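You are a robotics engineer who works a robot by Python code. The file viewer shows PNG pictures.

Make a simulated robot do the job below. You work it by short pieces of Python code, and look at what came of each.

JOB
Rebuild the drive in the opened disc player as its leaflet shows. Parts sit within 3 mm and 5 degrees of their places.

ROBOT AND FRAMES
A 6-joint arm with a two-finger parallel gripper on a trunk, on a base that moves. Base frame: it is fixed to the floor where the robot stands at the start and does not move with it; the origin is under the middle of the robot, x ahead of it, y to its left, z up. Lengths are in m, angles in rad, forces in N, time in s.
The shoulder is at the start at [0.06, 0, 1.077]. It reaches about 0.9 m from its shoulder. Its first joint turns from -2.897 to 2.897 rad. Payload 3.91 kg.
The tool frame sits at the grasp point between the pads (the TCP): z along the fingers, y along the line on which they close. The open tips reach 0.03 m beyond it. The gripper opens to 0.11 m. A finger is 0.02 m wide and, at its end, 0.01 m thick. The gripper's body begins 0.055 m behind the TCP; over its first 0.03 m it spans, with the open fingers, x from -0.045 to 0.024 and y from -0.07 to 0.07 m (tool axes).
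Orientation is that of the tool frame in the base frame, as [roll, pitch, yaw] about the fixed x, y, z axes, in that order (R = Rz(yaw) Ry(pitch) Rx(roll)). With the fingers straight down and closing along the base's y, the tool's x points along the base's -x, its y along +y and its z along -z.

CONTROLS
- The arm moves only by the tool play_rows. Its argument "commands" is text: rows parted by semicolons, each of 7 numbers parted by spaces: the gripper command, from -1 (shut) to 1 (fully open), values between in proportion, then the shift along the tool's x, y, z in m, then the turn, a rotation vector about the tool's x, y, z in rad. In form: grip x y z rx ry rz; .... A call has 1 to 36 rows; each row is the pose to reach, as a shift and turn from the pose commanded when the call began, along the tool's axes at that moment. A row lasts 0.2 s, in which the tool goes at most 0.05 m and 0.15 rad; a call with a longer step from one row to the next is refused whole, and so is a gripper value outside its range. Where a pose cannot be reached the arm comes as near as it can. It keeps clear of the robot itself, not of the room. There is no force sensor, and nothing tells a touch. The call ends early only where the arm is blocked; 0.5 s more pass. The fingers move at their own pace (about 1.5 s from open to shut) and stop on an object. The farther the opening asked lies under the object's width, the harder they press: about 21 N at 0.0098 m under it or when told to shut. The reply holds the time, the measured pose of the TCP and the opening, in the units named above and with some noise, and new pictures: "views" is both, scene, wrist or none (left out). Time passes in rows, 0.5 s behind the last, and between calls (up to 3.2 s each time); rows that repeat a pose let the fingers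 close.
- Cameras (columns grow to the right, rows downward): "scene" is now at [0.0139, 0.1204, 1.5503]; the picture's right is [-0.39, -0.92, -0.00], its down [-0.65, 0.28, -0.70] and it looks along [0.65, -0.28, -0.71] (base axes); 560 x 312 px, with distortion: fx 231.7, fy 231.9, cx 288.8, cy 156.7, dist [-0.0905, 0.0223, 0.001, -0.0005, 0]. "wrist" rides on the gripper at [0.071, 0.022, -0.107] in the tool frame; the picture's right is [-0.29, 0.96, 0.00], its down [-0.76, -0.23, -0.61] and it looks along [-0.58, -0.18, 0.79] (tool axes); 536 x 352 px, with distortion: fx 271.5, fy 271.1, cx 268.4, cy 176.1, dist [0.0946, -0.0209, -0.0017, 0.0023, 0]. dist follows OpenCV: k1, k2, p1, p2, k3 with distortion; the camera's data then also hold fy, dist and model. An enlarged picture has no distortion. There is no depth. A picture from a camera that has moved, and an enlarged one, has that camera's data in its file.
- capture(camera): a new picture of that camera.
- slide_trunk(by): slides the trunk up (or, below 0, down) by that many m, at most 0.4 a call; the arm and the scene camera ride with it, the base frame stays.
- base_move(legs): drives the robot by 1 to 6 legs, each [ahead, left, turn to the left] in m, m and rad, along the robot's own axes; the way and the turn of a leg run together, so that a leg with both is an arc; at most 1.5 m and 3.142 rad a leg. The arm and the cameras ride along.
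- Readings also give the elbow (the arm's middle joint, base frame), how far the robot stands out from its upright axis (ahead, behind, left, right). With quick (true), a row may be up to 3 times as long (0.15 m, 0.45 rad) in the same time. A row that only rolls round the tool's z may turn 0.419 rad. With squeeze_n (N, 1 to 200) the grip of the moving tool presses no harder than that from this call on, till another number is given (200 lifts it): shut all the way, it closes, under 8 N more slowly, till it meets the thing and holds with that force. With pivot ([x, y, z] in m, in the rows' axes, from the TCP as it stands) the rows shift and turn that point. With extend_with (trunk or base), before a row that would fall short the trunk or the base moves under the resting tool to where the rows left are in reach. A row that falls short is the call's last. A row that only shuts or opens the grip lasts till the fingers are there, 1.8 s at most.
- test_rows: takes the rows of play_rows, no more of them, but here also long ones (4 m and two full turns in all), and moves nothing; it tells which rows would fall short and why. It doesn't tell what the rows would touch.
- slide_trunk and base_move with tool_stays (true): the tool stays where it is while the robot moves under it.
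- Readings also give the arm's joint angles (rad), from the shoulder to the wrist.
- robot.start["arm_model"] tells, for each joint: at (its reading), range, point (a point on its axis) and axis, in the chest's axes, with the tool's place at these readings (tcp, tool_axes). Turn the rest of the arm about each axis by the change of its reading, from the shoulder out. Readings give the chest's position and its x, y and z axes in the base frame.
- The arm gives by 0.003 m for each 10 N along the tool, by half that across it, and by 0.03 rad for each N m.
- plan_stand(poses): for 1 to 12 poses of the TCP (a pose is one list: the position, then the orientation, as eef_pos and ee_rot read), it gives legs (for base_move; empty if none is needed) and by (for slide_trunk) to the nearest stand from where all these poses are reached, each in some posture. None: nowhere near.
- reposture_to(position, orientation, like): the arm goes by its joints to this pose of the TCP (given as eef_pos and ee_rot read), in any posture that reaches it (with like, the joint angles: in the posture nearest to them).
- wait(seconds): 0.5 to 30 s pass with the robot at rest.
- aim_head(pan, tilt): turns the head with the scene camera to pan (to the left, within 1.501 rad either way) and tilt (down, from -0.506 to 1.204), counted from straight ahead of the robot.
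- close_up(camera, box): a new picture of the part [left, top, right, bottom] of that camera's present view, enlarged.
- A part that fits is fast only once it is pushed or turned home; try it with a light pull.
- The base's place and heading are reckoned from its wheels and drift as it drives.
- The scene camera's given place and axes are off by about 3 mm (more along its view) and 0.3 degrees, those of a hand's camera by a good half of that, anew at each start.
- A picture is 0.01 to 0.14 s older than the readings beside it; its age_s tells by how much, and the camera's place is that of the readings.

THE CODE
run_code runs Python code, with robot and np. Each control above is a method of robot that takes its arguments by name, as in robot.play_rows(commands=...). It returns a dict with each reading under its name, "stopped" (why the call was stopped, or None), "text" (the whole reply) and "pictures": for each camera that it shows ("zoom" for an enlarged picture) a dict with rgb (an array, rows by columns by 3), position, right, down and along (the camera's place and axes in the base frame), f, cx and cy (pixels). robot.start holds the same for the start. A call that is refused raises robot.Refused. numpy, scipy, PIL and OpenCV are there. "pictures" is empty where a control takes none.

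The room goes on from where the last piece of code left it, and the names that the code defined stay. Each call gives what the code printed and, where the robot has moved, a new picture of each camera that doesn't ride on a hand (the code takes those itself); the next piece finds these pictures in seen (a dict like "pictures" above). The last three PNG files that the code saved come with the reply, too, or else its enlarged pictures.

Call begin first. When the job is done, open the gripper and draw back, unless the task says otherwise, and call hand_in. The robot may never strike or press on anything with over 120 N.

Request:
begin()

```text
The code runs in /workdir/runs/start0.
time_s: 0.0
eef_pos: [0.0015, -0.4028, 1.0964]
ee_rot: [-3.141, 0.0, 3.141]
gripper_width: 0.1099
joint angles: [1.716, 0.344, 0.0, 1.529, 0.0, 1.269, -1.716]
elbow: [0.0474, -0.0958, 1.43]
trunk travel left (down, up): [-0.517, 0.073]
robot x, y, heading: [-0.0027, 0.0045, 0.0]
stands out: [0.296, 0.296, 0.296, 0.473]
chest position: [0.0, 0.0, 1.0765]
chest axes: [[1.0, 0.0, 0.0004], [0.0, 1.0, 0.0004], [-0.0004, -0.0004, 1.0]]
head pan, tilt: [-0.405, 0.791]
at 0 s; pictures: scene
```

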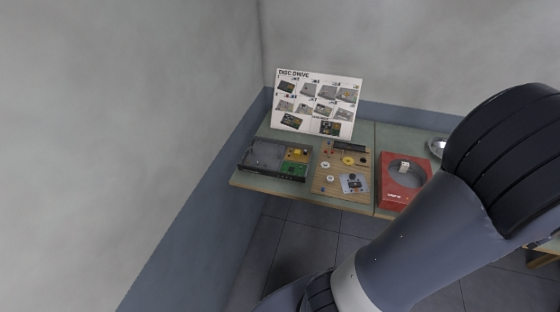

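```python
print(robot.start.keys())
for k,v in robot.start.items():
    if k not in('pictures',): print(k, v)
from PIL import Image
def save(p,name): Image.fromarray(p['rgb']).save(name)
r=robot.close_up(camera='scene',box=[265,62,370,142]); save(r['pictures']['zoom'],'a.png')
print({k:v for k,v in r['pictures']['zoom'].items() if k!='rgb'}, r['pictures']['zoom']['rgb'].shape)
r=robot.close_up(camera='scene',box=[230,128,320,190]); save(r['pictures']['zoom'],'b.png')
r=robot.close_up(camera='scene',box=[300,132,390,210]); save(r['pictures']['zoom'],'c.png')
```

```text
dict_keys(['stopped', 'text', 'time_s', 'eef_pos', 'ee_rot', 'gripper_width', 'joint angles', 'elbow', 'trunk travel left (down, up)', 'robot x, y, heading', 'stands out', 'chest position', 'chest axes', 'head pan, tilt', 'pictures', 'arm_model'])
stopped None
text time_s: 0.0
eef_pos: [0.0015, -0.4028, 1.0964]
ee_rot: [-3.141, 0.0, 3.141]
gripper_width: 0.1099
joint angles: [1.716, 0.344, 0.0, 1.529, 0.0, 1.269, -1.716]
elbow: [0.0474, -0.0958, 1.43]
trunk travel left (down, up): [-0.517, 0.073]
robot x, y, heading: [-0.0027, 0.0045, 0.0]
stands out: [0.296, 0.296, 0.296, 0.473]
chest position: [0.0, 0.0, 1.0765]
chest axes: [[1.0, 0.0, 0.0004], [0.0, 1.0, 0.0004], [-0.0004, -0.0004, 1.0]]
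head pan, tilt: [-0.405, 0.791]
time_s 0.0
eef_pos [0.0015, -0.4028, 1.0964]
ee_rot [-3.141, 0.0, 3.141]
gripper_width 0.1099
joint angles [1.716, 0.344, 0.0, 1.529, 0.0, 1.269, -1.716]
elbow [0.0474, -0.0958, 1.43]
trunk travel left (down, up) [-0.517, 0.073]
robot x, y, heading [-0.0027, 0.0045, 0.0]
stands out [0.296, 0.296, 0.296, 0.473]
chest position [0.0, 0.0, 1.0765]
chest axes [[1.0, 0.0, 0.0004], [0.0, 1.0, 0.0004], [-0.0004, -0.0004, 1.0]]
head pan, tilt [-0.405, 0.791]
arm_model {'at': [1.71618, 0.34453, 0.0, 1.52821, 0.0, 1.26885, -1.71618], 'range': [[-2.86234, 2.86234], [-1.46608, 2.05949], [0.0, 0.0], [0.03491, 2.6529], [-2.86234, 2.86234], [-2.00713, 2.00713], [-3.00197, 3.00197]], 'point': [[0.0604, 0.0003, -0.1655], [0.0604, 0.0004, 0.0001], [0.0551, -0.0361, 0.1029], [0.0469, -0.0932, 0.3529], [0.0333, -0.186, 0.2923], [0.0016, -0.4018, 0.2244], [0.0016, -0.4018, 0.1544]], 'axis': [[-0.0004, -0.0004, -1.0], [0.9895, -0.1448, -0.0003], [0.0, 0.0, 0.0], [0.9895, -0.1448, -0.0003], [-0.1384, -0.9448, -0.2971], [0.9895, -0.1448, -0.0004], [-0.0005, -0.0002, -1.0]], 'slides': [False, False, False, False, False, False, False], 'tcp': [0.0015, -0.4019, 0.0194], 'tool_axes': [[-1.0, 0.0, 0.0005], [0.0, 1.0, -0.0002], [-0.0005, -0.0002, -1.0]]}
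{'position': array([0.0139, 0.1204, 1.5503]), 'right': array([-3.932e-01, -9.195e-01, -5.000e-04]), 'down': array([-0.6538,  0.2799, -0.703 ]), 'along': array([ 0.6465, -0.2761, -0.7112]), 'f': 874.4, 'cx': 168.1, 'cy': 367.2, 'age_s': 0.124} (312, 560, 3)
at 0 s; pictures: a.png, b.png, c.png
```

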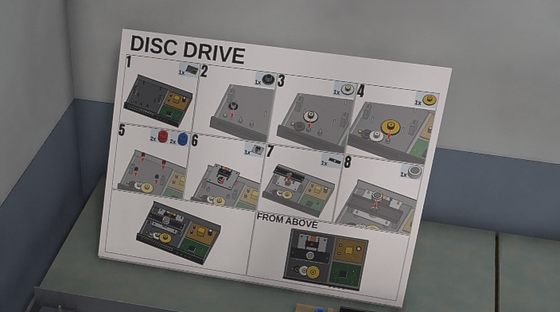

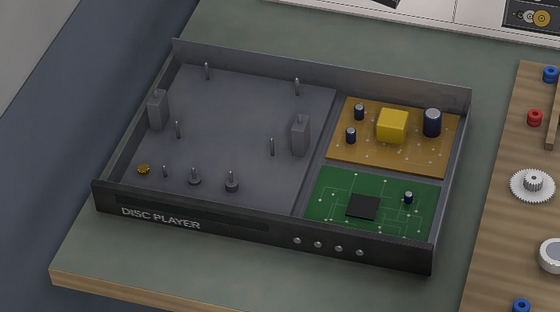

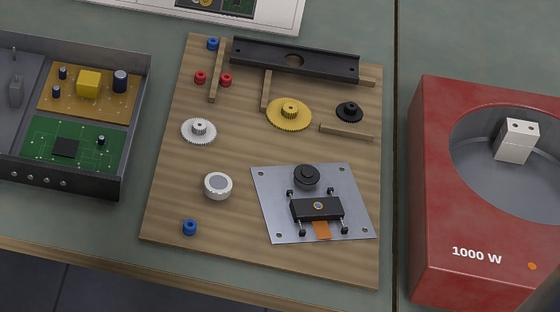

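```python
r=robot.close_up(camera='scene',box=[272,70,322,102]); save(r['pictures']['zoom'],'a.png')
r=robot.close_up(camera='scene',box=[315,76,365,108]); save(r['pictures']['zoom'],'b.png')
r=robot.close_up(camera='scene',box=[270,93,320,125]); save(r['pictures']['zoom'],'c.png')
```

```text
at 0 s; pictures: a.png, b.png, c.png
```

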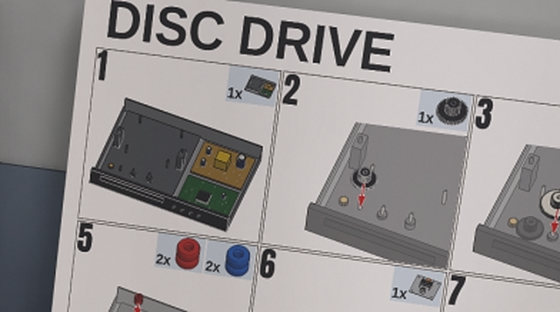

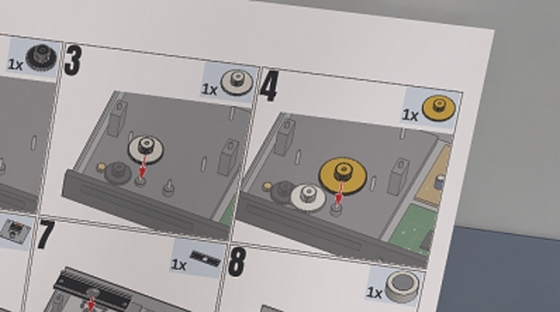

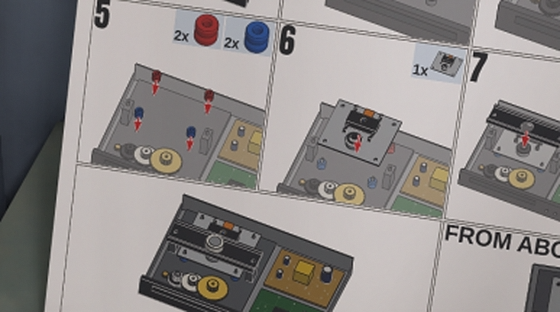

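```python
r=robot.close_up(camera='scene',box=[311,98,361,126]); save(r['pictures']['zoom'],'a.png')
r=robot.close_up(camera='scene',box=[308,114,358,142]); save(r['pictures']['zoom'],'b.png')
r=robot.close_up(camera='scene',box=[268,108,318,136]); save(r['pictures']['zoom'],'c.png')
```

```text
at 0 s; pictures: a.png, b.png, c.png
```

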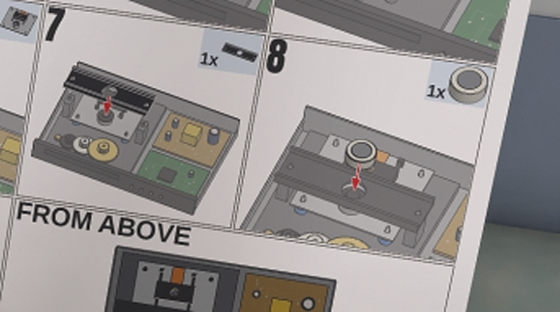

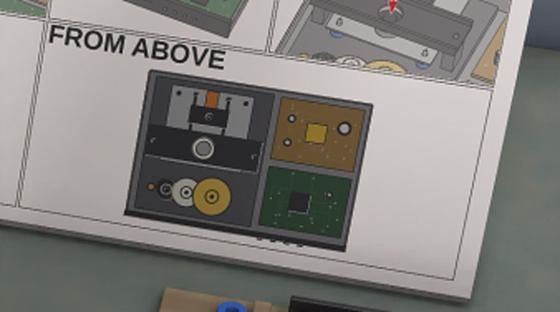

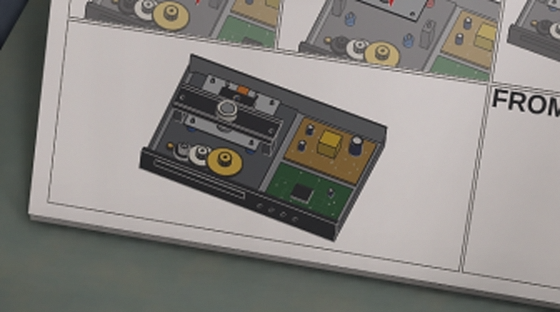

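```python
import cv2, json
from scipy.spatial.transform import Rotation as Rot
np.set_printoptions(precision=4,suppress=True,linewidth=160)
sp=robot.start['pictures']['scene']
print({k:v for k,v in sp.items() if k!='rgb'})
def camR(p): 
    R=np.array([p['right'],p['down'],p['along']]).T
    U,_,Vt=np.linalg.svd(R); return U@Vt
def Kd(p):
    K=np.array([[p['f'],0,p['cx']],[0,p.get('fy',p['f']),p['cy']],[0,0,1.]])
    d=np.array(p.get('dist',[0,0,0,0,0]),float)
    return K,d
def ray(p,u,v):
    K,d=Kd(p)
    x=cv2.undistortPointsIter(np.array([[[u,v]]],float),K,d,None,None,(3,50,1e-9))[0,0]
    r=camR(p)@np.array([x[0],x[1],1.]); return r/np.linalg.norm(r)
def onz(p,u,v,z):
    r=ray(p,u,v); o=np.array(p['position']); return o+r*(z-o[2])/r[2]
def proj(p,P):
    K,d=Kd(p); P=np.atleast_2d(P).astype(float)
    Q=(P-np.array(p['position']))@camR(p)
    return cv2.projectPoints(Q,np.zeros(3),np.zeros(3),K,d)[0][:,0]
for z in (0.7,0.75,0.8):
    print(z)
    for n,(u,v) in dict(tabFL=(229,181),tabF=(373,214),plFL=(237,168),plFR=(304,182),plBR=(311,148),plBL=(254,139),trFL=(310,192),trFR=(371,203),trBL=(322,140),trBR=(373,145)).items():
        print(n,onz(sp,u,v,z))
r=robot.capture(camera='wrist'); print({k:v for k,v in r['pictures']['wrist'].items() if k!='rgb'}); save(r['pictures']['wrist'],'a.png')
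```

```text
{'position': array([0.0139, 0.1204, 1.5503]), 'right': array([-0.3932, -0.9195, -0.0005]), 'down': array([-0.6538,  0.2799, -0.703 ]), 'along': array([ 0.6465, -0.2761, -0.7112]), 'f': 231.7, 'cx': 288.8, 'cy': 156.7, 'fy': 231.9, 'dist': array([-0.0905,  0.0223,  0.001 , -0.0005,  0.    ]), 'model': 'radial', 'age_s': 0.124}
0.7
tabFL [0.75  0.112 0.7  ]
tabF [ 0.3365 -0.4023  0.7   ]
plFL [0.8156 0.0566 0.7   ]
plFR [ 0.6066 -0.2097  0.7   ]
plBR [ 0.8003 -0.345   0.7   ]
plBL [ 0.9915 -0.0854  0.7   ]
trFL [ 0.5444 -0.2097  0.7   ]
trFR [ 0.3849 -0.428   0.7   ]
trBL [ 0.8343 -0.4311  0.7   ]
trBR [ 0.6878 -0.6714  0.7   ]
0.75
tabFL [0.7067 0.1125 0.75  ]
tabF [ 0.3175 -0.3715  0.75  ]
plFL [0.7684 0.0603 0.75  ]
plFR [ 0.5717 -0.1903  0.75  ]
plBR [ 0.754  -0.3176  0.75  ]
plBL [ 0.9341 -0.0733  0.75  ]
trFL [ 0.5132 -0.1903  0.75  ]
trFR [ 0.3631 -0.3957  0.75  ]
trBL [ 0.786  -0.3987  0.75  ]
trBR [ 0.6482 -0.6248  0.75  ]
0.8
tabFL [0.6634 0.113  0.8   ]
tabF [ 0.2986 -0.3408  0.8   ]
plFL [0.7213 0.0641 0.8   ]
plFR [ 0.5369 -0.1709  0.8   ]
plBR [ 0.7078 -0.2902  0.8   ]
plBL [ 0.8766 -0.0612  0.8   ]
trFL [ 0.482  -0.1709  0.8   ]
trFR [ 0.3413 -0.3635  0.8   ]
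trBL [ 0.7378 -0.3663  0.8   ]
trBR [ 0.6086 -0.5783  0.8   ]
{'position': array([-0.0716, -0.3817,  1.2037]), 'right': array([0.2909, 0.9568, 0.001 ]), 'down': array([ 0.7598, -0.2315,  0.6076]), 'along': array([ 0.5816, -0.176 , -0.7942]), 'f': 271.5, 'cx': 268.4, 'cy': 176.1, 'fy': 271.1, 'dist': array([ 0.0946, -0.0209, -0.0017,  0.0023,  0.    ]), 'model': 'radial', 'age_s': 0.113}
at 0 s; pictures: a.png
```

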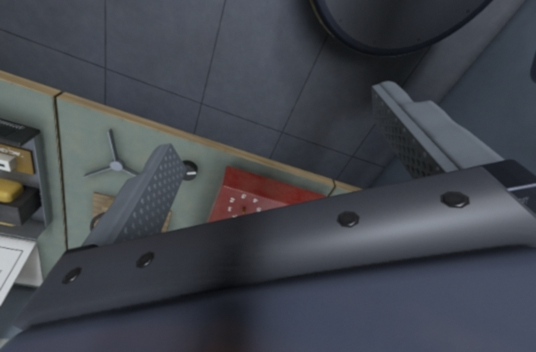

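```python
r=robot.aim_head(pan=0.5,tilt=0.9); p1=r['pictures']['scene']; save(p1,'a.png'); print(r['text'])
r=robot.aim_head(pan=-0.3,tilt=1.1); p2=r['pictures']['scene']; save(p2,'b.png'); print(r['text'])
```

```text
time_s: 1.6
eef_pos: [0.0015, -0.4027, 1.0964]
ee_rot: [-3.141, 0.0, 3.141]
gripper_width: 0.1099
joint angles: [1.716, 0.344, 0.0, 1.529, 0.0, 1.269, -1.716]
elbow: [0.0474, -0.0958, 1.43]
trunk travel left (down, up): [-0.517, 0.073]
robot x, y, heading: [-0.0027, 0.0045, 0.0]
stands out: [0.296, 0.296, 0.296, 0.473]
chest position: [0.0, 0.0, 1.0765]
chest axes: [[1.0, 0.0, 0.0004], [0.0, 1.0, 0.0003], [-0.0004, -0.0003, 1.0]]
head pan, tilt: [0.499, 0.899]
time_s: 3.1
eef_pos: [0.0015, -0.4028, 1.0964]
ee_rot: [-3.141, 0.0, 3.141]
gripper_width: 0.1099
joint angles: [1.716, 0.344, 0.0, 1.529, 0.0, 1.269, -1.716]
elbow: [0.0474, -0.0958, 1.43]
trunk travel left (down, up): [-0.517, 0.073]
robot x, y, heading: [-0.0027, 0.0045, 0.0]
stands out: [0.296, 0.296, 0.296, 0.473]
chest position: [0.0, 0.0, 1.0765]
chest axes: [[1.0, 0.0, 0.0004], [0.0, 1.0, 0.0004], [-0.0004, -0.0004, 1.0]]
head pan, tilt: [-0.298, 1.101]
at 3 s; pictures: scene, a.png, b.png
```

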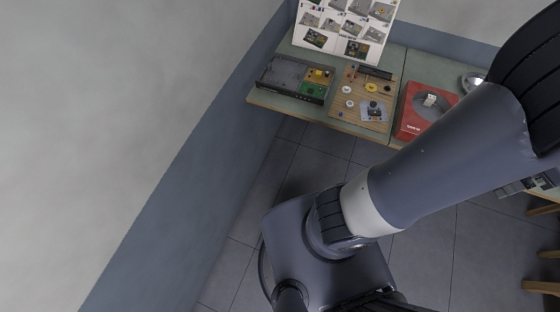

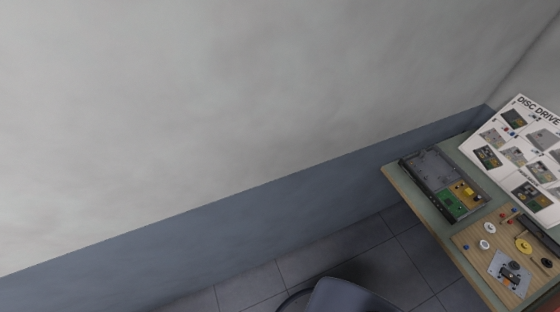

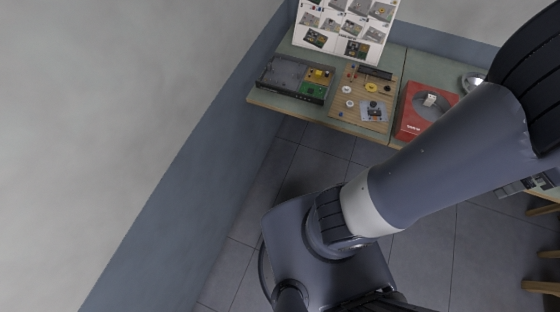

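```python
th=-0.677
n=np.array([np.cos(th),np.sin(th)]); l=np.array([-np.sin(th),np.cos(th)])
for p,pts in ((p2,[(199,300),(277,135)]),(p1,[(380,211),(200,289)])):
    for u,v in pts:
        P=onz(p,u,v,0); print(P,P[:2]@n,P[:2]@l)
for z in (0.7,0.75,0.8):
  for u,v in [(247,98),(386,143)]:
    P=onz(p2,u,v,z); print(P,P[:2]@n,P[:2]@l)
print(p1['position'],p2['position'])
```

```text
[0.0025 0.6802 0.    ] -0.4241704214379131 0.531783563884998
[ 0.9497 -0.0616  0.    ] 0.7788093533630702 0.5469641352087397
[ 0.9583 -0.0488  0.    ] 0.7775833437096562 0.5622874054276151
[-0.0628  0.7589  0.    ] -0.5244191293980883 0.5521996874994959
[0.7514 0.1063 0.7   ] 0.5190779450600049 0.5535378626157573
[ 0.3436 -0.3991  0.7   ] 0.5178248196559805 -0.09579127228523727
[0.706  0.1079 0.75  ] 0.48265192749614 0.5263868245216916
[ 0.3228 -0.3669  0.75  ] 0.48147449219866467 -0.08372214035629047
[0.6606 0.1096 0.8   ] 0.4462259099322751 0.4992357864276259
[ 0.3021 -0.3347  0.8   ] 0.44512416474134875 -0.07165300842734364
[0.0058 0.1885 1.5419] [-0.0003  0.1337  1.5278]
at 3 s; pictures: none, as the robot has not moved
```

```python
r=robot.base_move(legs=[[0,0,-0.677],[0.07,0.17,0]]); print(r['text'])
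r=robot.aim_head(pan=0.0,tilt=0.9); print(r['text'])
```

```text
time_s: 6.6
eef_pos: [-0.0937, -0.2232, 1.0963]
ee_rot: [3.141, 0.001, 2.449]
gripper_width: 0.1099
joint angles: [1.716, 0.344, 0.0, 1.529, 0.0, 1.269, -1.716]
elbow: [0.1401, -0.0161, 1.4301]
trunk travel left (down, up): [-0.517, 0.073]
robot x, y, heading: [0.1637, 0.0864, -0.693]
stands out: [0.296, 0.296, 0.296, 0.473]
chest position: [0.161, 0.0862, 1.0783]
chest axes: [[0.7689, -0.6393, 0.0006], [0.6393, 0.7689, 0.0007], [-0.0009, -0.0002, 1.0]]
head pan, tilt: [-0.298, 1.101]
time_s: 7.8
eef_pos: [-0.0932, -0.223, 1.0965]
ee_rot: [3.141, 0.001, 2.449]
gripper_width: 0.1099
joint angles: [1.716, 0.344, 0.0, 1.527, 0.0, 1.271, -1.716]
elbow: [0.1401, -0.0161, 1.4301]
trunk travel left (down, up): [-0.517, 0.073]
robot x, y, heading: [0.1638, 0.0864, -0.693]
stands out: [0.296, 0.296, 0.296, 0.473]
chest position: [0.1614, 0.0864, 1.0783]
chest axes: [[0.7689, -0.6393, 0.0004], [0.6393, 0.7689, 0.0004], [-0.0005, 0.0, 1.0]]
head pan, tilt: [0.0, 0.901]
at 8 s; pictures: scene
```

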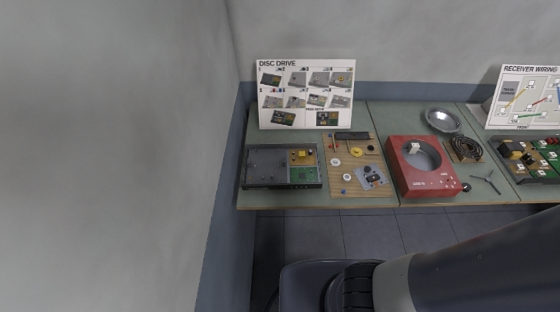

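```python
H=-0.693; O=np.array([0.1638,0.0864,0.])
RW=Rot.from_euler('z',H).as_matrix()
def toW(P): return (np.array(P)-O)@RW
def toB(P): return np.array(P)@RW.T+O
def Wp(p):
    q=dict(p); q['position']=toW(p['position'])
    for k in('right','down','along'): q[k]=np.array(p[k])@RW
    return q
def zoom(cam,box,name=None):
    r=robot.close_up(camera=cam,box=[float(b) for b in box]); p=Wp(r['pictures']['zoom'])
    if name: save(p,name)
    return p
S1=zoom('scene',[236,138,326,194],'a.png')
S2=zoom('scene',[318,126,398,202],'b.png')
S3=zoom('scene',[238,140,293,190],'c.png')
for s in (S1,S2,S3): print({k:v for k,v in s.items() if k!='rgb'},s['rgb'].shape)
```

```text
{'position': array([0.0134, 0.1519, 1.5418]), 'right': array([-0.0011, -1.    , -0.0004]), 'down': array([-0.7833,  0.0011, -0.6217]), 'along': array([ 0.6216, -0.0004, -0.7833]), 'f': 1284.7, 'cx': 323.6, 'cy': 104.0, 'age_s': 0.132} (312, 560, 3)
{'position': array([0.0134, 0.1519, 1.5418]), 'right': array([-0.0011, -1.    , -0.0004]), 'down': array([-0.7833,  0.0011, -0.6217]), 'along': array([ 0.6216, -0.0004, -0.7833]), 'f': 929.5, 'cx': -3.2, 'cy': 126.1, 'age_s': 0.132} (312, 560, 3)
{'position': array([0.0134, 0.1519, 1.5418]), 'right': array([-0.0011, -1.    , -0.0004]), 'down': array([-0.7833,  0.0011, -0.6217]), 'along': array([ 0.6216, -0.0004, -0.7833]), 'f': 1437.8, 'cx': 425.4, 'cy': 104.0, 'age_s': 0.132} (312, 560, 3)
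at 8 s; pictures: a.png, b.png, c.png
```

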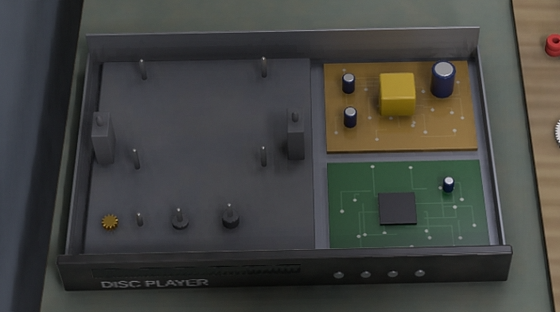

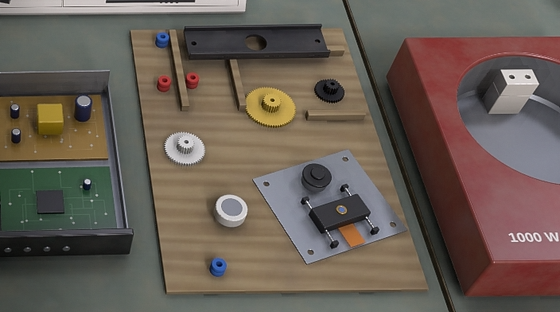

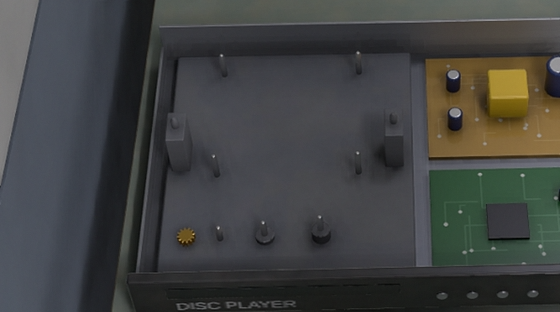

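```python
R0=np.diag([-1.,1,-1])
def Rz(a): return Rot.from_euler('z',a).as_matrix()
def Rt(yaw_deg,tilt=(0,0)):
    # yaw about W z; tilt = rotvec (deg) about tool x,y
    return Rz(np.radians(yaw_deg))@R0@Rot.from_rotvec(np.radians([tilt[0],tilt[1],0])).as_matrix()
class St: pass
st=St(); st.grip=1.0
def upd(r):
    st.r=r; st.p=toW(r['eef_pos']); st.R=RW.T@Rot.from_euler('xyz',r['ee_rot']).as_matrix(); st.w=r['gripper_width']; st.q=r['joint angles']
    return r
def yawof(R):
    M=R@R0.T; return np.degrees(np.arctan2(M[1,0]-M[0,1],M[0,0]+M[1,1]))
def show(tag=''):
    print(tag,'t',st.r['time_s'],'p',st.p,'yaw %.2f'%yawof(st.R),'z-axis',st.R[:,2],'w',st.w,'| cmd-p',(st.cp-st.p)*1000,'stopped',st.r['stopped'])
def sync(): st.cp=st.p.copy(); st.cR=st.R.copy()
def g_of(w): return float(np.clip(w/0.11*2-1,-1,1))
def play(poses,grips=None,**kw):
    # poses: list of (p,R) in W, commanded
    i=0
    while i<len(poses):
        ch=poses[i:i+36]; rows=[]
        for j,(p,R) in enumerate(ch):
            d=st.cR.T@(np.array(p)-st.cp); rv=Rot.from_matrix(st.cR.T@R).as_rotvec()
            g=st.grip if grips is None else grips[i+j]
            rows.append(' '.join('%.6f'%x for x in [g,*d,*rv]))
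        r=upd(robot.play_rows(commands='; '.join(rows),**kw))
        if grips is not None: st.grip=grips[i+len(ch)-1]
        st.cp=np.array(ch[-1][0],float); st.cR=ch[-1][1].copy()
        if r['stopped']:
            print('STOPPED:',r['stopped']); print(r['text']); sync(); raise RuntimeError('stopped')
        i+=36
    return r
def seg(p0,Ra,p1,Rb,step=0.03,astep=0.12):
    rv=Rot.from_matrix(Ra.T@Rb).as_rotvec()
    n=max(1,int(np.ceil(max(np.linalg.norm(np.array(p1)-p0)/step,np.linalg.norm(rv)/astep)-1e-6)))
    return [(p0+(np.array(p1)-p0)*k/n,Ra@Rot.from_rotvec(rv*k/n).as_matrix()) for k in range(1,n+1)]
def go(p=None,R=None,step=0.03,astep=0.12,hold=1,**kw):
    p=st.cp if p is None else np.array(p,float); R=st.cR if R is None else R
    rv=Rot.from_matrix(st.cR.T@R).as_rotvec()
    if np.linalg.norm(rv)>2.6: raise ValueError('turn too large, use waypoints')
    s=seg(st.cp,st.cR,p,R,step,astep); s+= [s[-1]]*hold
    return play(s,**kw)
def rel(d,**kw): return go(st.cp+np.array(d,float),**kw)
def grip(w=None,g=None,n=1,**kw):
    g=g_of(w) if g is None else g
    return play([(st.cp,st.cR)]*n,[g]*n,**kw)
def cap(cam='wrist',name=None):
    r=robot.capture(camera=cam); p=Wp(r['pictures'][cam])
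    if name: save(p,name)
    if 'eef_pos' in r: upd(r)
    p['tp']=st.p.copy(); p['tR']=st.R.copy()
    return p
r=upd(robot.wait(seconds=0.5)); sync(); show()
poses=[]
for a in np.linspace(-np.pi/2,0,20)[1:]:
    poses.append((np.array([0.0+0.45*np.cos(a),0.403*np.sin(a),1.10]),Rt(0)))
play(poses+[poses[-1]]); show(); print(st.r['text'])
r=robot.capture(camera='wrist'); print(r.keys())
W1=cap('wrist','a.png')
```

```text
t 8.3 p [-0.0001 -0.4022  1.0965] yaw 0.02 z-axis [ 0.001   0.0006 -1.    ] w 0.1099 | cmd-p [0. 0. 0.] stopped None
 t 13.0 p [0.451  0.0004 1.0992] yaw 0.02 z-axis [ 0.001  -0.0006 -1.    ] w 0.1099 | cmd-p [-0.9729 -0.394   0.8   ] stopped None
time_s: 13.0
eef_pos: [0.511, -0.2014, 1.0992]
ee_rot: [-3.141, 0.001, 2.449]
gripper_width: 0.1099
joint angles: [0.0, 0.305, 0.0, 1.569, 0.0, 1.267, 0.0]
elbow: [0.271, -0.0023, 1.435]
joints allow a turn about the tool's z of: [2.967, -2.967]
trunk travel left (down, up): [-0.517, 0.073]
robot x, y, heading: [0.1638, 0.0864, -0.693]
stands out: [0.498, 0.296, 0.296, 0.296]
chest position: [0.1638, 0.0871, 1.078]
chest axes: [[0.769, -0.6393, -0.0005], [0.6393, 0.769, -0.0004], [0.0007, 0.0, 1.0]]
head pan, tilt: [0.0, 0.901]
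dict_keys(['stopped', 'text', 'taken', 'pictures'])
at 13 s; pictures: scene, a.png
```

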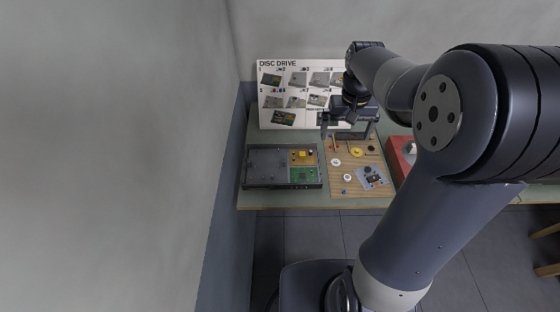

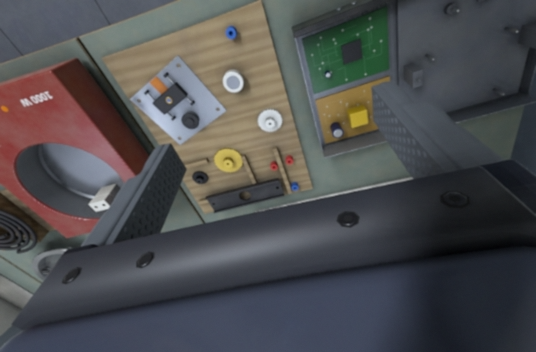

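```python
import time
t=time.time()
Z1=zoom('wrist',[95,0,335,158],'a.png'); Z2=zoom('wrist',[290,0,536,162],'b.png'); print(time.time()-t)
def tri(obs):
    A=np.zeros((3,3)); b=np.zeros(3); L=[]
    for p,u,v in obs:
        r=ray(p,u,v); M=np.eye(3)-np.outer(r,r); A+=M; b+=M@p['position']; L.append((M,p['position']))
    X=np.linalg.solve(A,b); return X,np.array([np.linalg.norm(M@(X-o)) for M,o in L])*1000
for s in (Z1,Z2): print({k:v for k,v in s.items() if k!='rgb'},s['rgb'].shape)
```

```text
1.9045062065124512
{'position': array([0.3792, 0.0214, 1.2062]), 'right': array([ 0.2899,  0.957 , -0.002 ]), 'down': array([ 0.7606, -0.2291,  0.6074]), 'along': array([ 0.5808, -0.1776, -0.7944]), 'f': 620.4, 'cx': 384.8, 'cy': 389.2, 'age_s': 0.12} (351, 536, 3)
{'position': array([0.3792, 0.0214, 1.2062]), 'right': array([ 0.2899,  0.957 , -0.002 ]), 'down': array([ 0.7606, -0.2291,  0.6074]), 'along': array([ 0.5808, -0.1776, -0.7944]), 'f': 606.5, 'cx': -34.1, 'cy': 379.6, 'age_s': 0.12} (351, 536, 3)
at 13 s; pictures: a.png, b.png
```

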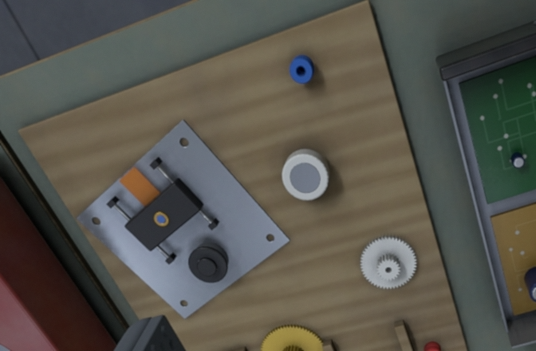

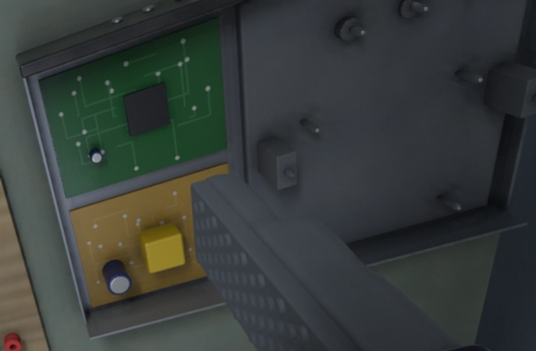

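```python
for n,a,b in [('trayFL',(166,291),(368,1)),('trayFR',(427,289),(19,130)),('blue top',(218,264),(301,70)),('clamper top',(231,207),(305,177)),('white top',(185,142),(388,270)),('deck c',(253,179),(290,241)),('deck c',(302,265),(182,120)),('deck c',(350,150),(185,318)),('lens',(342,210),(161,218))]:
    print(n,*tri([(S2,*a),(Z1,*b)]))
for n,a,b in [('cap',(448,182),(96,157)),('bigcap',(443,69),(120,284)),('gearpin3',(230,205),(363,32)),('pillarR pin',(295,114),(294,176)),('cornerBR',(479,28),(89,336)),('cornerBL',(86,35),(527,222)),('pinFL',(135,150),(480,79))]:
    print(n,*tri([(S1,*a),(Z2,*b)]))
```

```text
trayFL [0.4127 0.0009 0.8023] [0.2318 0.2318]
trayFR [ 0.4154 -0.2316  0.7992] [1.5698 1.5698]
blue top [ 0.4322 -0.0454  0.8161] [0.1267 0.1267]
clamper top [ 0.487  -0.0636  0.825 ] [0.3764 0.3764]
white top [ 0.5618 -0.0317  0.8253] [0.7027 0.7027]
deck c [ 0.5287 -0.0933  0.8104] [1.2333 1.2333]
deck c [ 0.4386 -0.1263  0.8033] [1.2462 1.2462]
deck c [ 0.5671 -0.1963  0.8033] [2.9062 2.9062]
lens [ 0.4871 -0.1662  0.8185] [1.9547 1.9547]
cap [0.5191 0.0652 0.8171] [1.2926 1.2926]
bigcap [0.6026 0.0649 0.8371] [2.0213 2.0213]
gearpin3 [0.4901 0.2129 0.8314] [1.5829 1.5829]
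pillarR pin [0.5517 0.1705 0.851 ] [1.1837 1.1837]
cornerBR [0.6331 0.0373 0.846 ] [2.6811 2.6811]
cornerBL [0.6389 0.3256 0.831 ] [3.0466 3.0466]
pinFL [0.5359 0.2801 0.8294] [2.4681 2.4681]
at 13 s; pictures: none, as the robot has not moved
```

```python
WK=dict(f=271.5,fy=271.1,cx=268.4,cy=176.1,dist=np.array([0.0946,-0.0209,-0.0017,0.0023,0]))
def still():
    return upd(robot.wait(seconds=0.5))
def look(P,half,name=None,base=None):
    # zoom wrist camera on world point P, half = half height of the view in m
    b=base or cap('wrist')
    u,v=proj(b,P)[0]; d=(np.array(P)-b['position'])@b['along']
    h=max(271*half/d,352/12.); w=h*536/352
    u=np.clip(u,w,536-w) if w<268 else 268; v=np.clip(v,h,352-h) if h<176 else 176
    p=zoom('wrist',[max(0,u-w),max(0,v-h),min(536,u+w),min(352,v+h)],name)
    p['tp']=st.p.copy(); p['tR']=st.R.copy()
    return p
go([0.50,0.10,0.94],Rt(0)); still(); show()
b=cap('wrist','a.png'); z=look([0.50,0.10,0.805],0.05,'b.png',b)
print(b['position'],z['position'],st.R.T@(b['position']-st.p))
for i in range(4):
    still(); b=cap(); print(st.r['eef_pos'],st.r['ee_rot'],st.R.T@(b['position']-st.p), st.R.T@b['along'], b['position'])
```

```text
t 15.5 p [0.4983 0.0998 0.9397] yaw 0.02 z-axis [ 0.001  -0.0006 -1.    ] w 0.1099 | cmd-p [1.6856 0.2419 0.3   ] stopped None
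[0.4274 0.1195 1.0466] [0.4274 0.1195 1.0466] [ 0.0708  0.0197 -0.107 ]
[0.6109, -0.1552, 0.9397] [-3.141, 0.001, 2.449] [ 0.0708  0.0197 -0.1071] [-0.5807 -0.1775  0.7946] [0.4274 0.1195 1.0467]
[0.6109, -0.1552, 0.9397] [-3.141, 0.001, 2.449] [ 0.0708  0.0197 -0.1071] [-0.5807 -0.1776  0.7946] [0.4274 0.1195 1.0467]
[0.6109, -0.1552, 0.9397] [-3.141, 0.001, 2.449] [ 0.0708  0.0197 -0.1071] [-0.5807 -0.1776  0.7946] [0.4274 0.1195 1.0467]
[0.6109, -0.1552, 0.9397] [-3.141, 0.001, 2.449] [ 0.0708  0.0197 -0.1071] [-0.5807 -0.1776  0.7946] [0.4274 0.1195 1.0467]
at 18 s; pictures: scene, a.png, b.png
```

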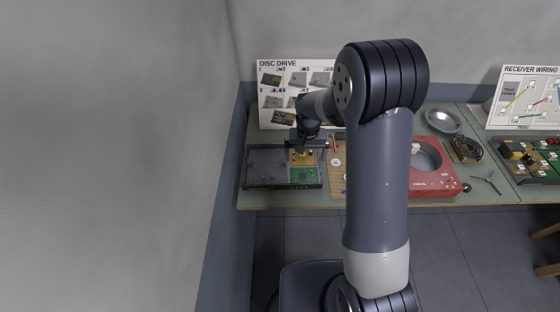

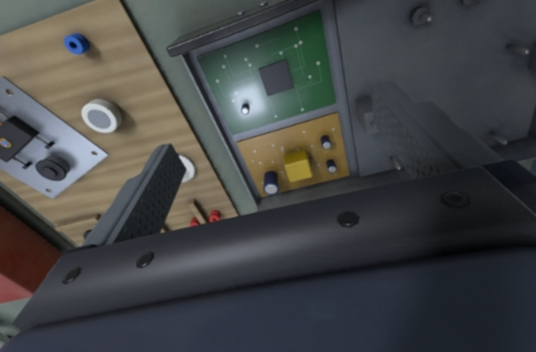

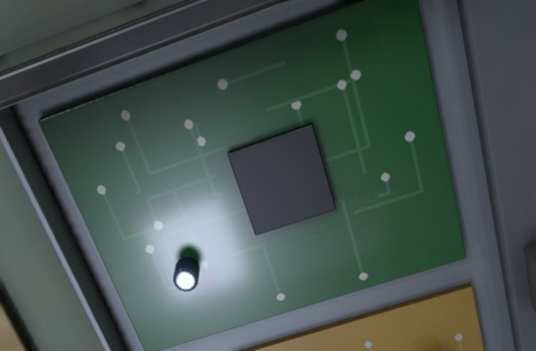

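```python
CAL=[]
PCB=np.array([0.50,0.10,0.805])
def calshot():
    still(); b=cap(); z=look(PCB,0.055,None,b); z['cp']=st.cp.copy(); z['cR']=st.cR.copy(); z['q']=st.q; z['raw']=st.r; CAL.append(z)
    print('yaw %.1f'%yawof(st.R),'p',st.p,'cmd-p',(st.cp-st.p)*1000,'cam in tool',st.R.T@(b['position']-st.p)*1000,'cam in cmd',st.cR.T@(b['position']-st.cp)*1000, 'rot err',np.degrees(Rot.from_matrix(st.cR.T@st.R).as_rotvec()))
calshot()
for p,R in [([0.52,0.10,0.91],Rt(0)),([0.47,0.07,0.93],Rt(0)),([0.50,0.10,0.92],Rt(45)),([0.50,0.10,0.92],Rt(90)),([0.50,0.10,0.92],Rt(135)),([0.50,0.10,0.97],Rt(90)),([0.50,0.10,0.93],Rt(0,(0,-20))),([0.50,0.10,0.92],Rt(-45)),([0.50,0.10,0.92],Rt(-90)),([0.50,0.10,0.92],Rt(-135)),([0.50,0.10,0.97],Rt(-90)),([0.50,0.10,0.94],Rt(0))]:
    go(p,R,astep=0.14); calshot()
def sheet(ims,name,cols=4,scale=0.5):
    ims=[cv2.resize(i,(int(536*scale),int(352*scale)),interpolation=cv2.INTER_AREA) for i in ims]
    while len(ims)%cols: ims.append(np.zeros_like(ims[0]))
    Image.fromarray(np.vstack([np.hstack(ims[i:i+cols]) for i in range(0,len(ims),cols)])).save(name)
sheet([c['rgb'] for c in CAL],'a.png')
```

```text
yaw 0.0 p [0.4983 0.0998 0.9397] cmd-p [1.6856 0.2419 0.3   ] cam in tool [  70.8472   19.6785 -107.0826] cam in cmd [  72.6478   19.4712 -106.7   ] rot err [ 0.0339 -0.0573 -0.0233]
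yaw 0.0 p [0.5204 0.0987 0.9092] cmd-p [-0.3734  1.2917  0.8   ] cam in tool [  72.4038   22.0247 -107.4855] cam in cmd [  72.1469   20.7671 -106.6   ] rot err [ 0.0339 -0.0573 -0.0233]
yaw 0.0 p [0.4692 0.0684 0.9292] cmd-p [0.7916 1.5604 0.8   ] cam in tool [  70.2253   22.5317 -108.2837] cam in cmd [  71.1344   21.0068 -107.4   ] rot err [ 0.0339 -0.0573 -0.0233]
yaw 45.2 p [0.5007 0.0983 0.9194] cmd-p [-0.7317  1.7441  0.6   ] cam in tool [  72.5136   20.7106 -108.2541] cam in cmd [  73.3168   18.9362 -107.6   ] rot err [ 0.1485 -0.0003 -0.2403]
yaw 89.9 p [0.5006 0.0981 0.9193] cmd-p [-0.6418  1.9488  0.7   ] cam in tool [  71.6547   22.0701 -107.8873] cam in cmd [  74.0088   21.0193 -107.    ] rot err [-0.263  -0.2293  0.0684]
yaw 135.0 p [0.5007 0.099  0.9191] cmd-p [-0.6562  1.027   0.9   ] cam in tool [  70.4944   22.151  -107.7917] cam in cmd [  71.7793   22.0683 -106.9   ] rot err [-0.2058 -0.0574  0.0344]
yaw 90.1 p [0.4995 0.0999 0.9704] cmd-p [ 0.469   0.1416 -0.4   ] cam in tool [  72.4819   21.6135 -105.5638] cam in cmd [  72.3438   21.3621 -106.3   ] rot err [-0.3203  0.1722 -0.1024]
yaw -0.0 p [0.5012 0.0998 0.9309] cmd-p [-1.1569  0.2212 -0.9   ] cam in tool [  73.1783   20.6562 -106.0986] cam in cmd [  71.5525   20.4343 -106.7077] rot err [-0.0224  0.1184  0.032 ]
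yaw -45.0 p [0.5003 0.0996 0.9196] cmd-p [-0.2859  0.4246  0.4   ] cam in tool [  70.4917   19.4562 -106.5904] cam in cmd [  69.7919   19.4713 -106.3   ] rot err [ 0.0913  0.1146 -0.0462]
yaw -90.3 p [0.5    0.0992 0.92  ] cmd-p [-0.0421  0.757   0.    ] cam in tool [  70.7509   21.4558 -107.2051] cam in cmd [  69.9965   22.0082 -107.1   ] rot err [ 0.0914 -0.0571  0.2749]
yaw -135.1 p [0.5    0.0992 0.9198] cmd-p [-0.0421  0.757   0.2   ] cam in tool [  70.8237   22.7466 -107.4255] cam in cmd [  70.716    23.1327 -107.    ] rot err [-0.1484 -0.2293  0.0798]
yaw -90.0 p [0.4999 0.0996 0.9682] cmd-p [0.1366 0.3854 1.8   ] cam in tool [  70.0664   21.846  -108.1456] cam in cmd [  70.0095   21.8673 -106.1   ] rot err [ 0.0912 -0.1719 -0.0115]
yaw -0.2 p [0.5008 0.0993 0.939 ] cmd-p [-0.7592  0.6814  1.    ] cam in tool [  71.708    19.684  -106.7883] cam in cmd [  70.6633   19.4293 -105.9   ] rot err [0.091  0.1148 0.2058]
at 46 s; pictures: scene, a.png
```

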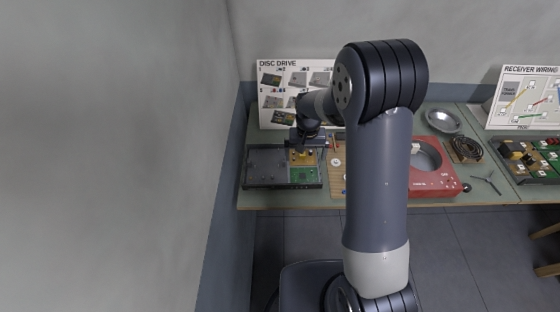

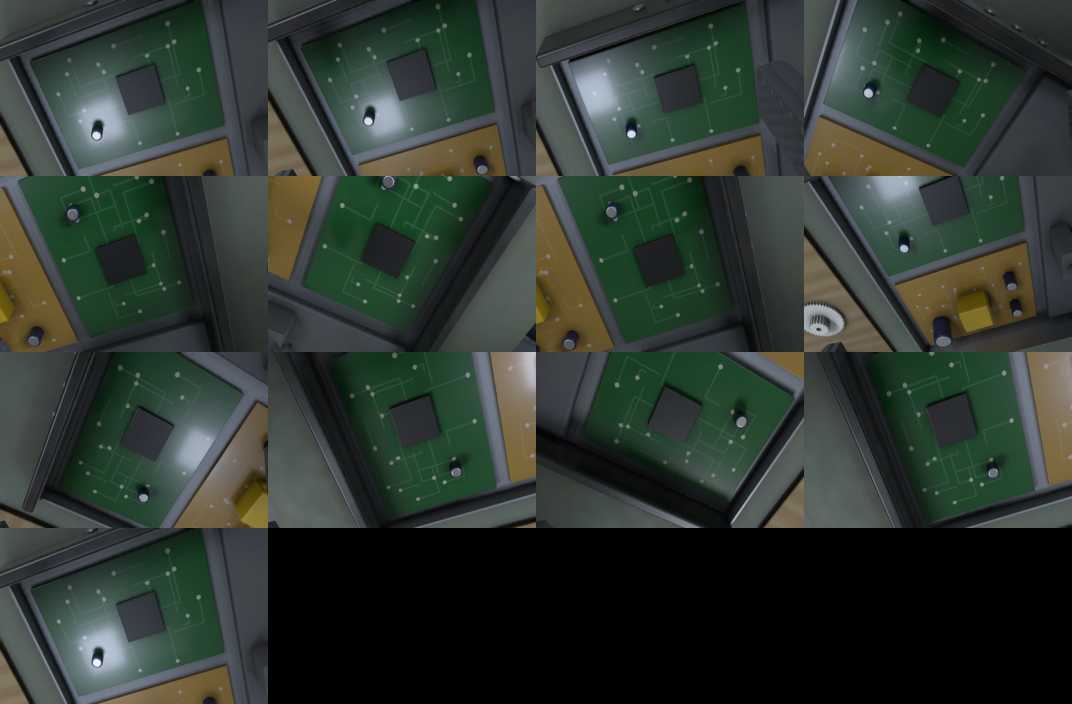

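```python
from scipy import ndimage as ndi
from scipy.optimize import least_squares
def ortho(p,c,z,half,res=0.0002):
    # top view: up = +X, left = +Y
    hx,hy=(half,half) if np.isscalar(half) else half
    nx=int(round(2*hx/res)); ny=int(round(2*hy/res))
    X=c[0]+hx-(np.arange(nx)+0.5)*res; Y=c[1]+hy-(np.arange(ny)+0.5)*res
    XX,YY=np.meshgrid(X,Y,indexing='ij')
    P=np.stack([XX,YY,np.full_like(XX,z)],-1).reshape(-1,3)
    Q=(P-p['position'])@camR(p); K,d=Kd(p)
    x=Q[:,0]/Q[:,2]; y=Q[:,1]/Q[:,2]; r2=x*x+y*y; f=1+d[0]*r2+d[1]*r2*r2
    xd=x*f+2*d[2]*x*y+d[3]*(r2+2*x*x); yd=y*f+d[2]*(r2+2*y*y)+2*d[3]*x*y
    u=(K[0,0]*xd+K[0,2]).reshape(nx,ny).astype(np.float32); v=(K[1,1]*yd+K[1,2]).reshape(nx,ny).astype(np.float32)
    im=cv2.remap(p['rgb'],u,v,cv2.INTER_CUBIC)
    return im,(lambda col,row: np.array([c[0]+hx-(row+0.5)*res,c[1]+hy-(col+0.5)*res,z]))
def dots(p,z=0.806):
    im,f=ortho(p,PCB,z,0.07,0.0002)
    g=im[...,0].astype(float)
    d=ndi.gaussian_filter(g,4)-ndi.gaussian_filter(g,8)
    mx=(d==ndi.maximum_filter(d,15))&(d>5)
    out=[]
    for r_,c_ in zip(*np.nonzero(mx)):
        if min(r_,c_)<20 or max(r_,c_)>679: continue
        w=g[r_-14:r_+15,c_-14:c_+15]; yy,xx=np.mgrid[-14:15,-14:15]; rr=np.hypot(yy,xx)
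        ring=im[r_-14:r_+15,c_-14:c_+15][(rr>11)&(rr<14)].astype(float)
        if ring.min()==0 or np.percentile(ring[:,1]-ring[:,0],15)<5: continue
        bg=np.median(ring[:,0]); pk=w[rr<3].mean()
        if pk-bg<20: continue
        m=np.clip((w-bg)/(pk-bg)-0.4,0,0.3)*(rr<11)
        out.append(f(c_+(m*xx).sum()/m.sum(),r_+(m*yy).sum()/m.sum()))
    return np.array(out)
D=[dots(c) for c in CAL]; print([len(d) for d in D])
ref=D[1]
obs=[]
for i,(c,d) in enumerate(zip(CAL,D)):
    best=None
    for a in d:
        for b_ in ref:
            s=b_-a
            if np.linalg.norm(s)>0.009: continue
            dist=np.linalg.norm((d+s)[:,None]-ref[None],axis=2); sc=(dist.min(1)<0.0015).sum()
            if best is None or sc>best[0]: best=(sc,s,dist)
    print(i,best[0],best[1]*1000)
    for k in range(len(d)):
        j=best[2][k].argmin()
        if best[2][k,j]<0.0015: obs.append((i,j,proj(c,d[k])[0]))
def corr(p,x):
    R=camR(p); q=dict(p); q['position']=p['position']+R@x[:3]; R2=R@Rot.from_rotvec(x[3:6]).as_matrix()
    q['right'],q['down'],q['along']=R2.T; return q
def res(x):
    P=x[6:].reshape(-1,3); cs=[corr(c,x) for c in CAL]
    return np.concatenate([proj(cs[i],P[j])[0]-uv for i,j,uv in obs]+[x[:3]/0.002*0.3,x[3:6]/0.003*0.3])
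sol=least_squares(res,np.r_[np.zeros(6),ref.ravel()],x_scale=0.001,loss='soft_l1')
print(sol.x[:3]*1000,np.degrees(sol.x[3:6])); rr=res(sol.x)[:-6].reshape(-1,2); print('rms',np.sqrt((rr**2).mean()))
for i in range(len(CAL)):
    m=np.array([o[0]==i for o in obs]); print(i,rr[m].mean(0),rr[m].std(0),CAL[i]['f'])
print(sol.x[6:].reshape(-1,3))
```

```text
[17, 18, 19, 18, 14, 16, 15, 9, 18, 17, 16, 17, 19]
0 17 [0.3233 1.8176 0.    ]
1 18 [0. 0. 0.]
2 16 [1.1716 1.6787 0.    ]
3 17 [-0.2928  7.1205  0.    ]
4 1 [-2.549  -6.8433  0.    ]
5 2 [-4.3929 -5.6454  0.    ]
6 13 [-2.8183  8.0568  0.    ]
7 7 [4.2735 0.9407 0.    ]
8 17 [-2.0089 -0.6052  0.    ]
9 15 [-6.8173 -2.317   0.    ]
10 2 [-4.0385 -3.7779  0.    ]
11 15 [-7.7104 -2.497   0.    ]
12 17 [1.0056 1.5871 0.    ]
[ 4.1483 -1.2981  6.233 ] [-0.3737 -0.8035 -0.5426]
rms 4.892059776122891
0 [ 1.1542 -0.8614] [0.3375 0.2865] 771.9
1 [-6.428   0.6192] [1.9202 1.4897] 658.4
2 [-1.0044  1.0706] [0.5131 0.4686] 790.0
3 [3.5647 0.1742] [0.8444 0.303 ] 723.8
4 [ 1.663  -0.6674] [0. 0.] 724.4
5 [ 14.4716 -46.8647] [0.4911 8.8468] 721.0
6 [-0.8425 -1.0931] [0.4965 0.7246] 849.9
7 [-2.1275  0.5688] [0.9089 0.4952] 646.9
8 [ 1.0479 -2.9953] [0.7231 0.5085] 714.3
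9 [-1.2178  0.1054] [0.4162 0.2489] 717.7
10 [20.8853 -9.2821] [0.5141 1.3703] 719.1
11 [-0.1582  0.6081] [0.4909 0.3675] 844.2
12 [0.6731 0.8754] [0.4984 0.4157] 766.8
[[0.5441 0.1177 0.7954]
 [0.5433 0.0916 0.7957]
 [0.527  0.0658 0.8001]
 [0.5109 0.0543 0.826 ]
 [0.5165 0.0584 0.7968]
 [0.5164 0.1303 0.7955]
 [0.5108 0.0632 0.7959]
 [0.5068 0.1386 0.7971]
 [0.4963 0.0509 0.7955]
 [0.4917 0.0831 0.796 ]
 [0.4903 0.1111 0.7962]
 [0.4889 0.124  0.7955]
 [0.4876 0.1281 0.7955]
 [0.4865 0.0813 0.7961]
 [0.4864 0.061  0.7963]
 [0.4795 0.0934 0.796 ]
 [0.4794 0.0653 0.7956]
 [0.4772 0.1267 0.7956]]
at 46 s; pictures: none, as the robot has not moved
```

```python
D=[dots(c,0.797) for c in CAL]
ref=D[12]; ref=ref[np.linalg.norm(ref[:,:2]-[0.515,0.055],axis=1)>0.009]
obs=[]
for i,(c,d) in enumerate(zip(CAL,D)):
    best=None
    for a in d:
        for b_ in ref:
            s=b_-a
            if np.linalg.norm(s)>0.009: continue
            dist=np.linalg.norm((d+s)[:,None]-ref[None],axis=2); sc=(dist.min(1)<0.001).sum()
            if best is None or sc>best[0]: best=(sc,s,dist)
    print(i,best[0],best[1]*1000)
    for k in range(len(d)):
        j=best[2][k].argmin()
        if best[2][k,j]<0.001: obs.append((i,j,proj(c,d[k])[0]))
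cnt=np.bincount([o[1] for o in obs],minlength=len(ref)); print(cnt)
obs=[o for o in obs if cnt[o[1]]>=6]
sol=least_squares(res,np.r_[np.zeros(6),ref.ravel()],x_scale=0.001,loss='soft_l1')
print(sol.x[:3]*1000,np.degrees(sol.x[3:6])); rr=res(sol.x)[:-6].reshape(-1,2); print('rms',np.sqrt((rr**2).mean()))
for i in range(len(CAL)):
    m=np.array([o[0]==i for o in obs]); print(i,rr[m].mean(0),rr[m].std(0),CAL[i]['f'])
print(sol.x[6:].reshape(-1,3)[cnt>=6])
```

```text
0 17 [-0.1691  0.6175  0.    ]
1 16 [-0.8215 -1.6     0.    ]
2 15 [-1.1593 -1.0072  0.    ]
3 16 [-1.4825  3.3777  0.    ]
4 13 [-2.9902  3.8671  0.    ]
5 14 [-4.7277  2.4949  0.    ]
6 12 [-1.8549  3.6316  0.    ]
7 6 [ 1.1132 -0.6243  0.    ]
8 15 [-2.0584 -0.5016  0.    ]
9 14 [-4.7131 -1.9984  0.    ]
10 14 [-6.403  -0.0555  0.    ]
11 14 [-5.4717 -2.5314  0.    ]
12 21 [0. 0. 0.]
[ 2 12 13  4 13  1 13 10  1  1 10  1 12 12 12 12 12 11 12 11 12]
[ 3.3351 -1.3898  6.4407] [-0.3592 -0.6877 -0.3695]
rms 2.049860911624913
0 [ 1.2627 -0.6926] [0.252  0.2133] 771.9
1 [-6.5711  0.4109] [0.7179 0.2273] 658.4
2 [-0.8219  1.0126] [0.3827 0.4219] 790.0
3 [3.9251 0.2701] [0.2648 0.1506] 723.8
4 [0.7229 0.1515] [0.2122 0.1419] 724.4
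5 [ 0.4742 -3.5073] [0.4619 0.4333] 721.0
6 [-1.1705 -1.1959] [0.3487 0.3506] 849.9
7 [-2.3136  0.5017] [0.9797 0.3625] 646.9
8 [ 1.5524 -2.8745] [0.5547 0.4443] 714.3
9 [-0.7975  0.2608] [0.2959 0.1496] 717.7
10 [-1.5682 -0.0459] [0.3633 0.3643] 719.1
11 [-0.2429  0.8503] [0.4631 0.5053] 844.2
12 [0.8673 1.042 ] [0.3993 0.3387] 766.8
[[0.544  0.1177 0.7956]
 [0.5432 0.0915 0.7957]
 [0.5164 0.1302 0.7955]
 [0.5107 0.0631 0.7958]
 [0.5072 0.1387 0.796 ]
 [0.4962 0.0508 0.7952]
 [0.4917 0.0831 0.7958]
 [0.4904 0.1109 0.7956]
 [0.4889 0.124  0.7956]
 [0.4876 0.1281 0.7955]
 [0.4865 0.0813 0.7958]
 [0.4865 0.061  0.7957]
 [0.4795 0.0934 0.7958]
 [0.4793 0.0655 0.7957]
 [0.4773 0.1266 0.7956]]
at 46 s; pictures: none, as the robot has not moved
```

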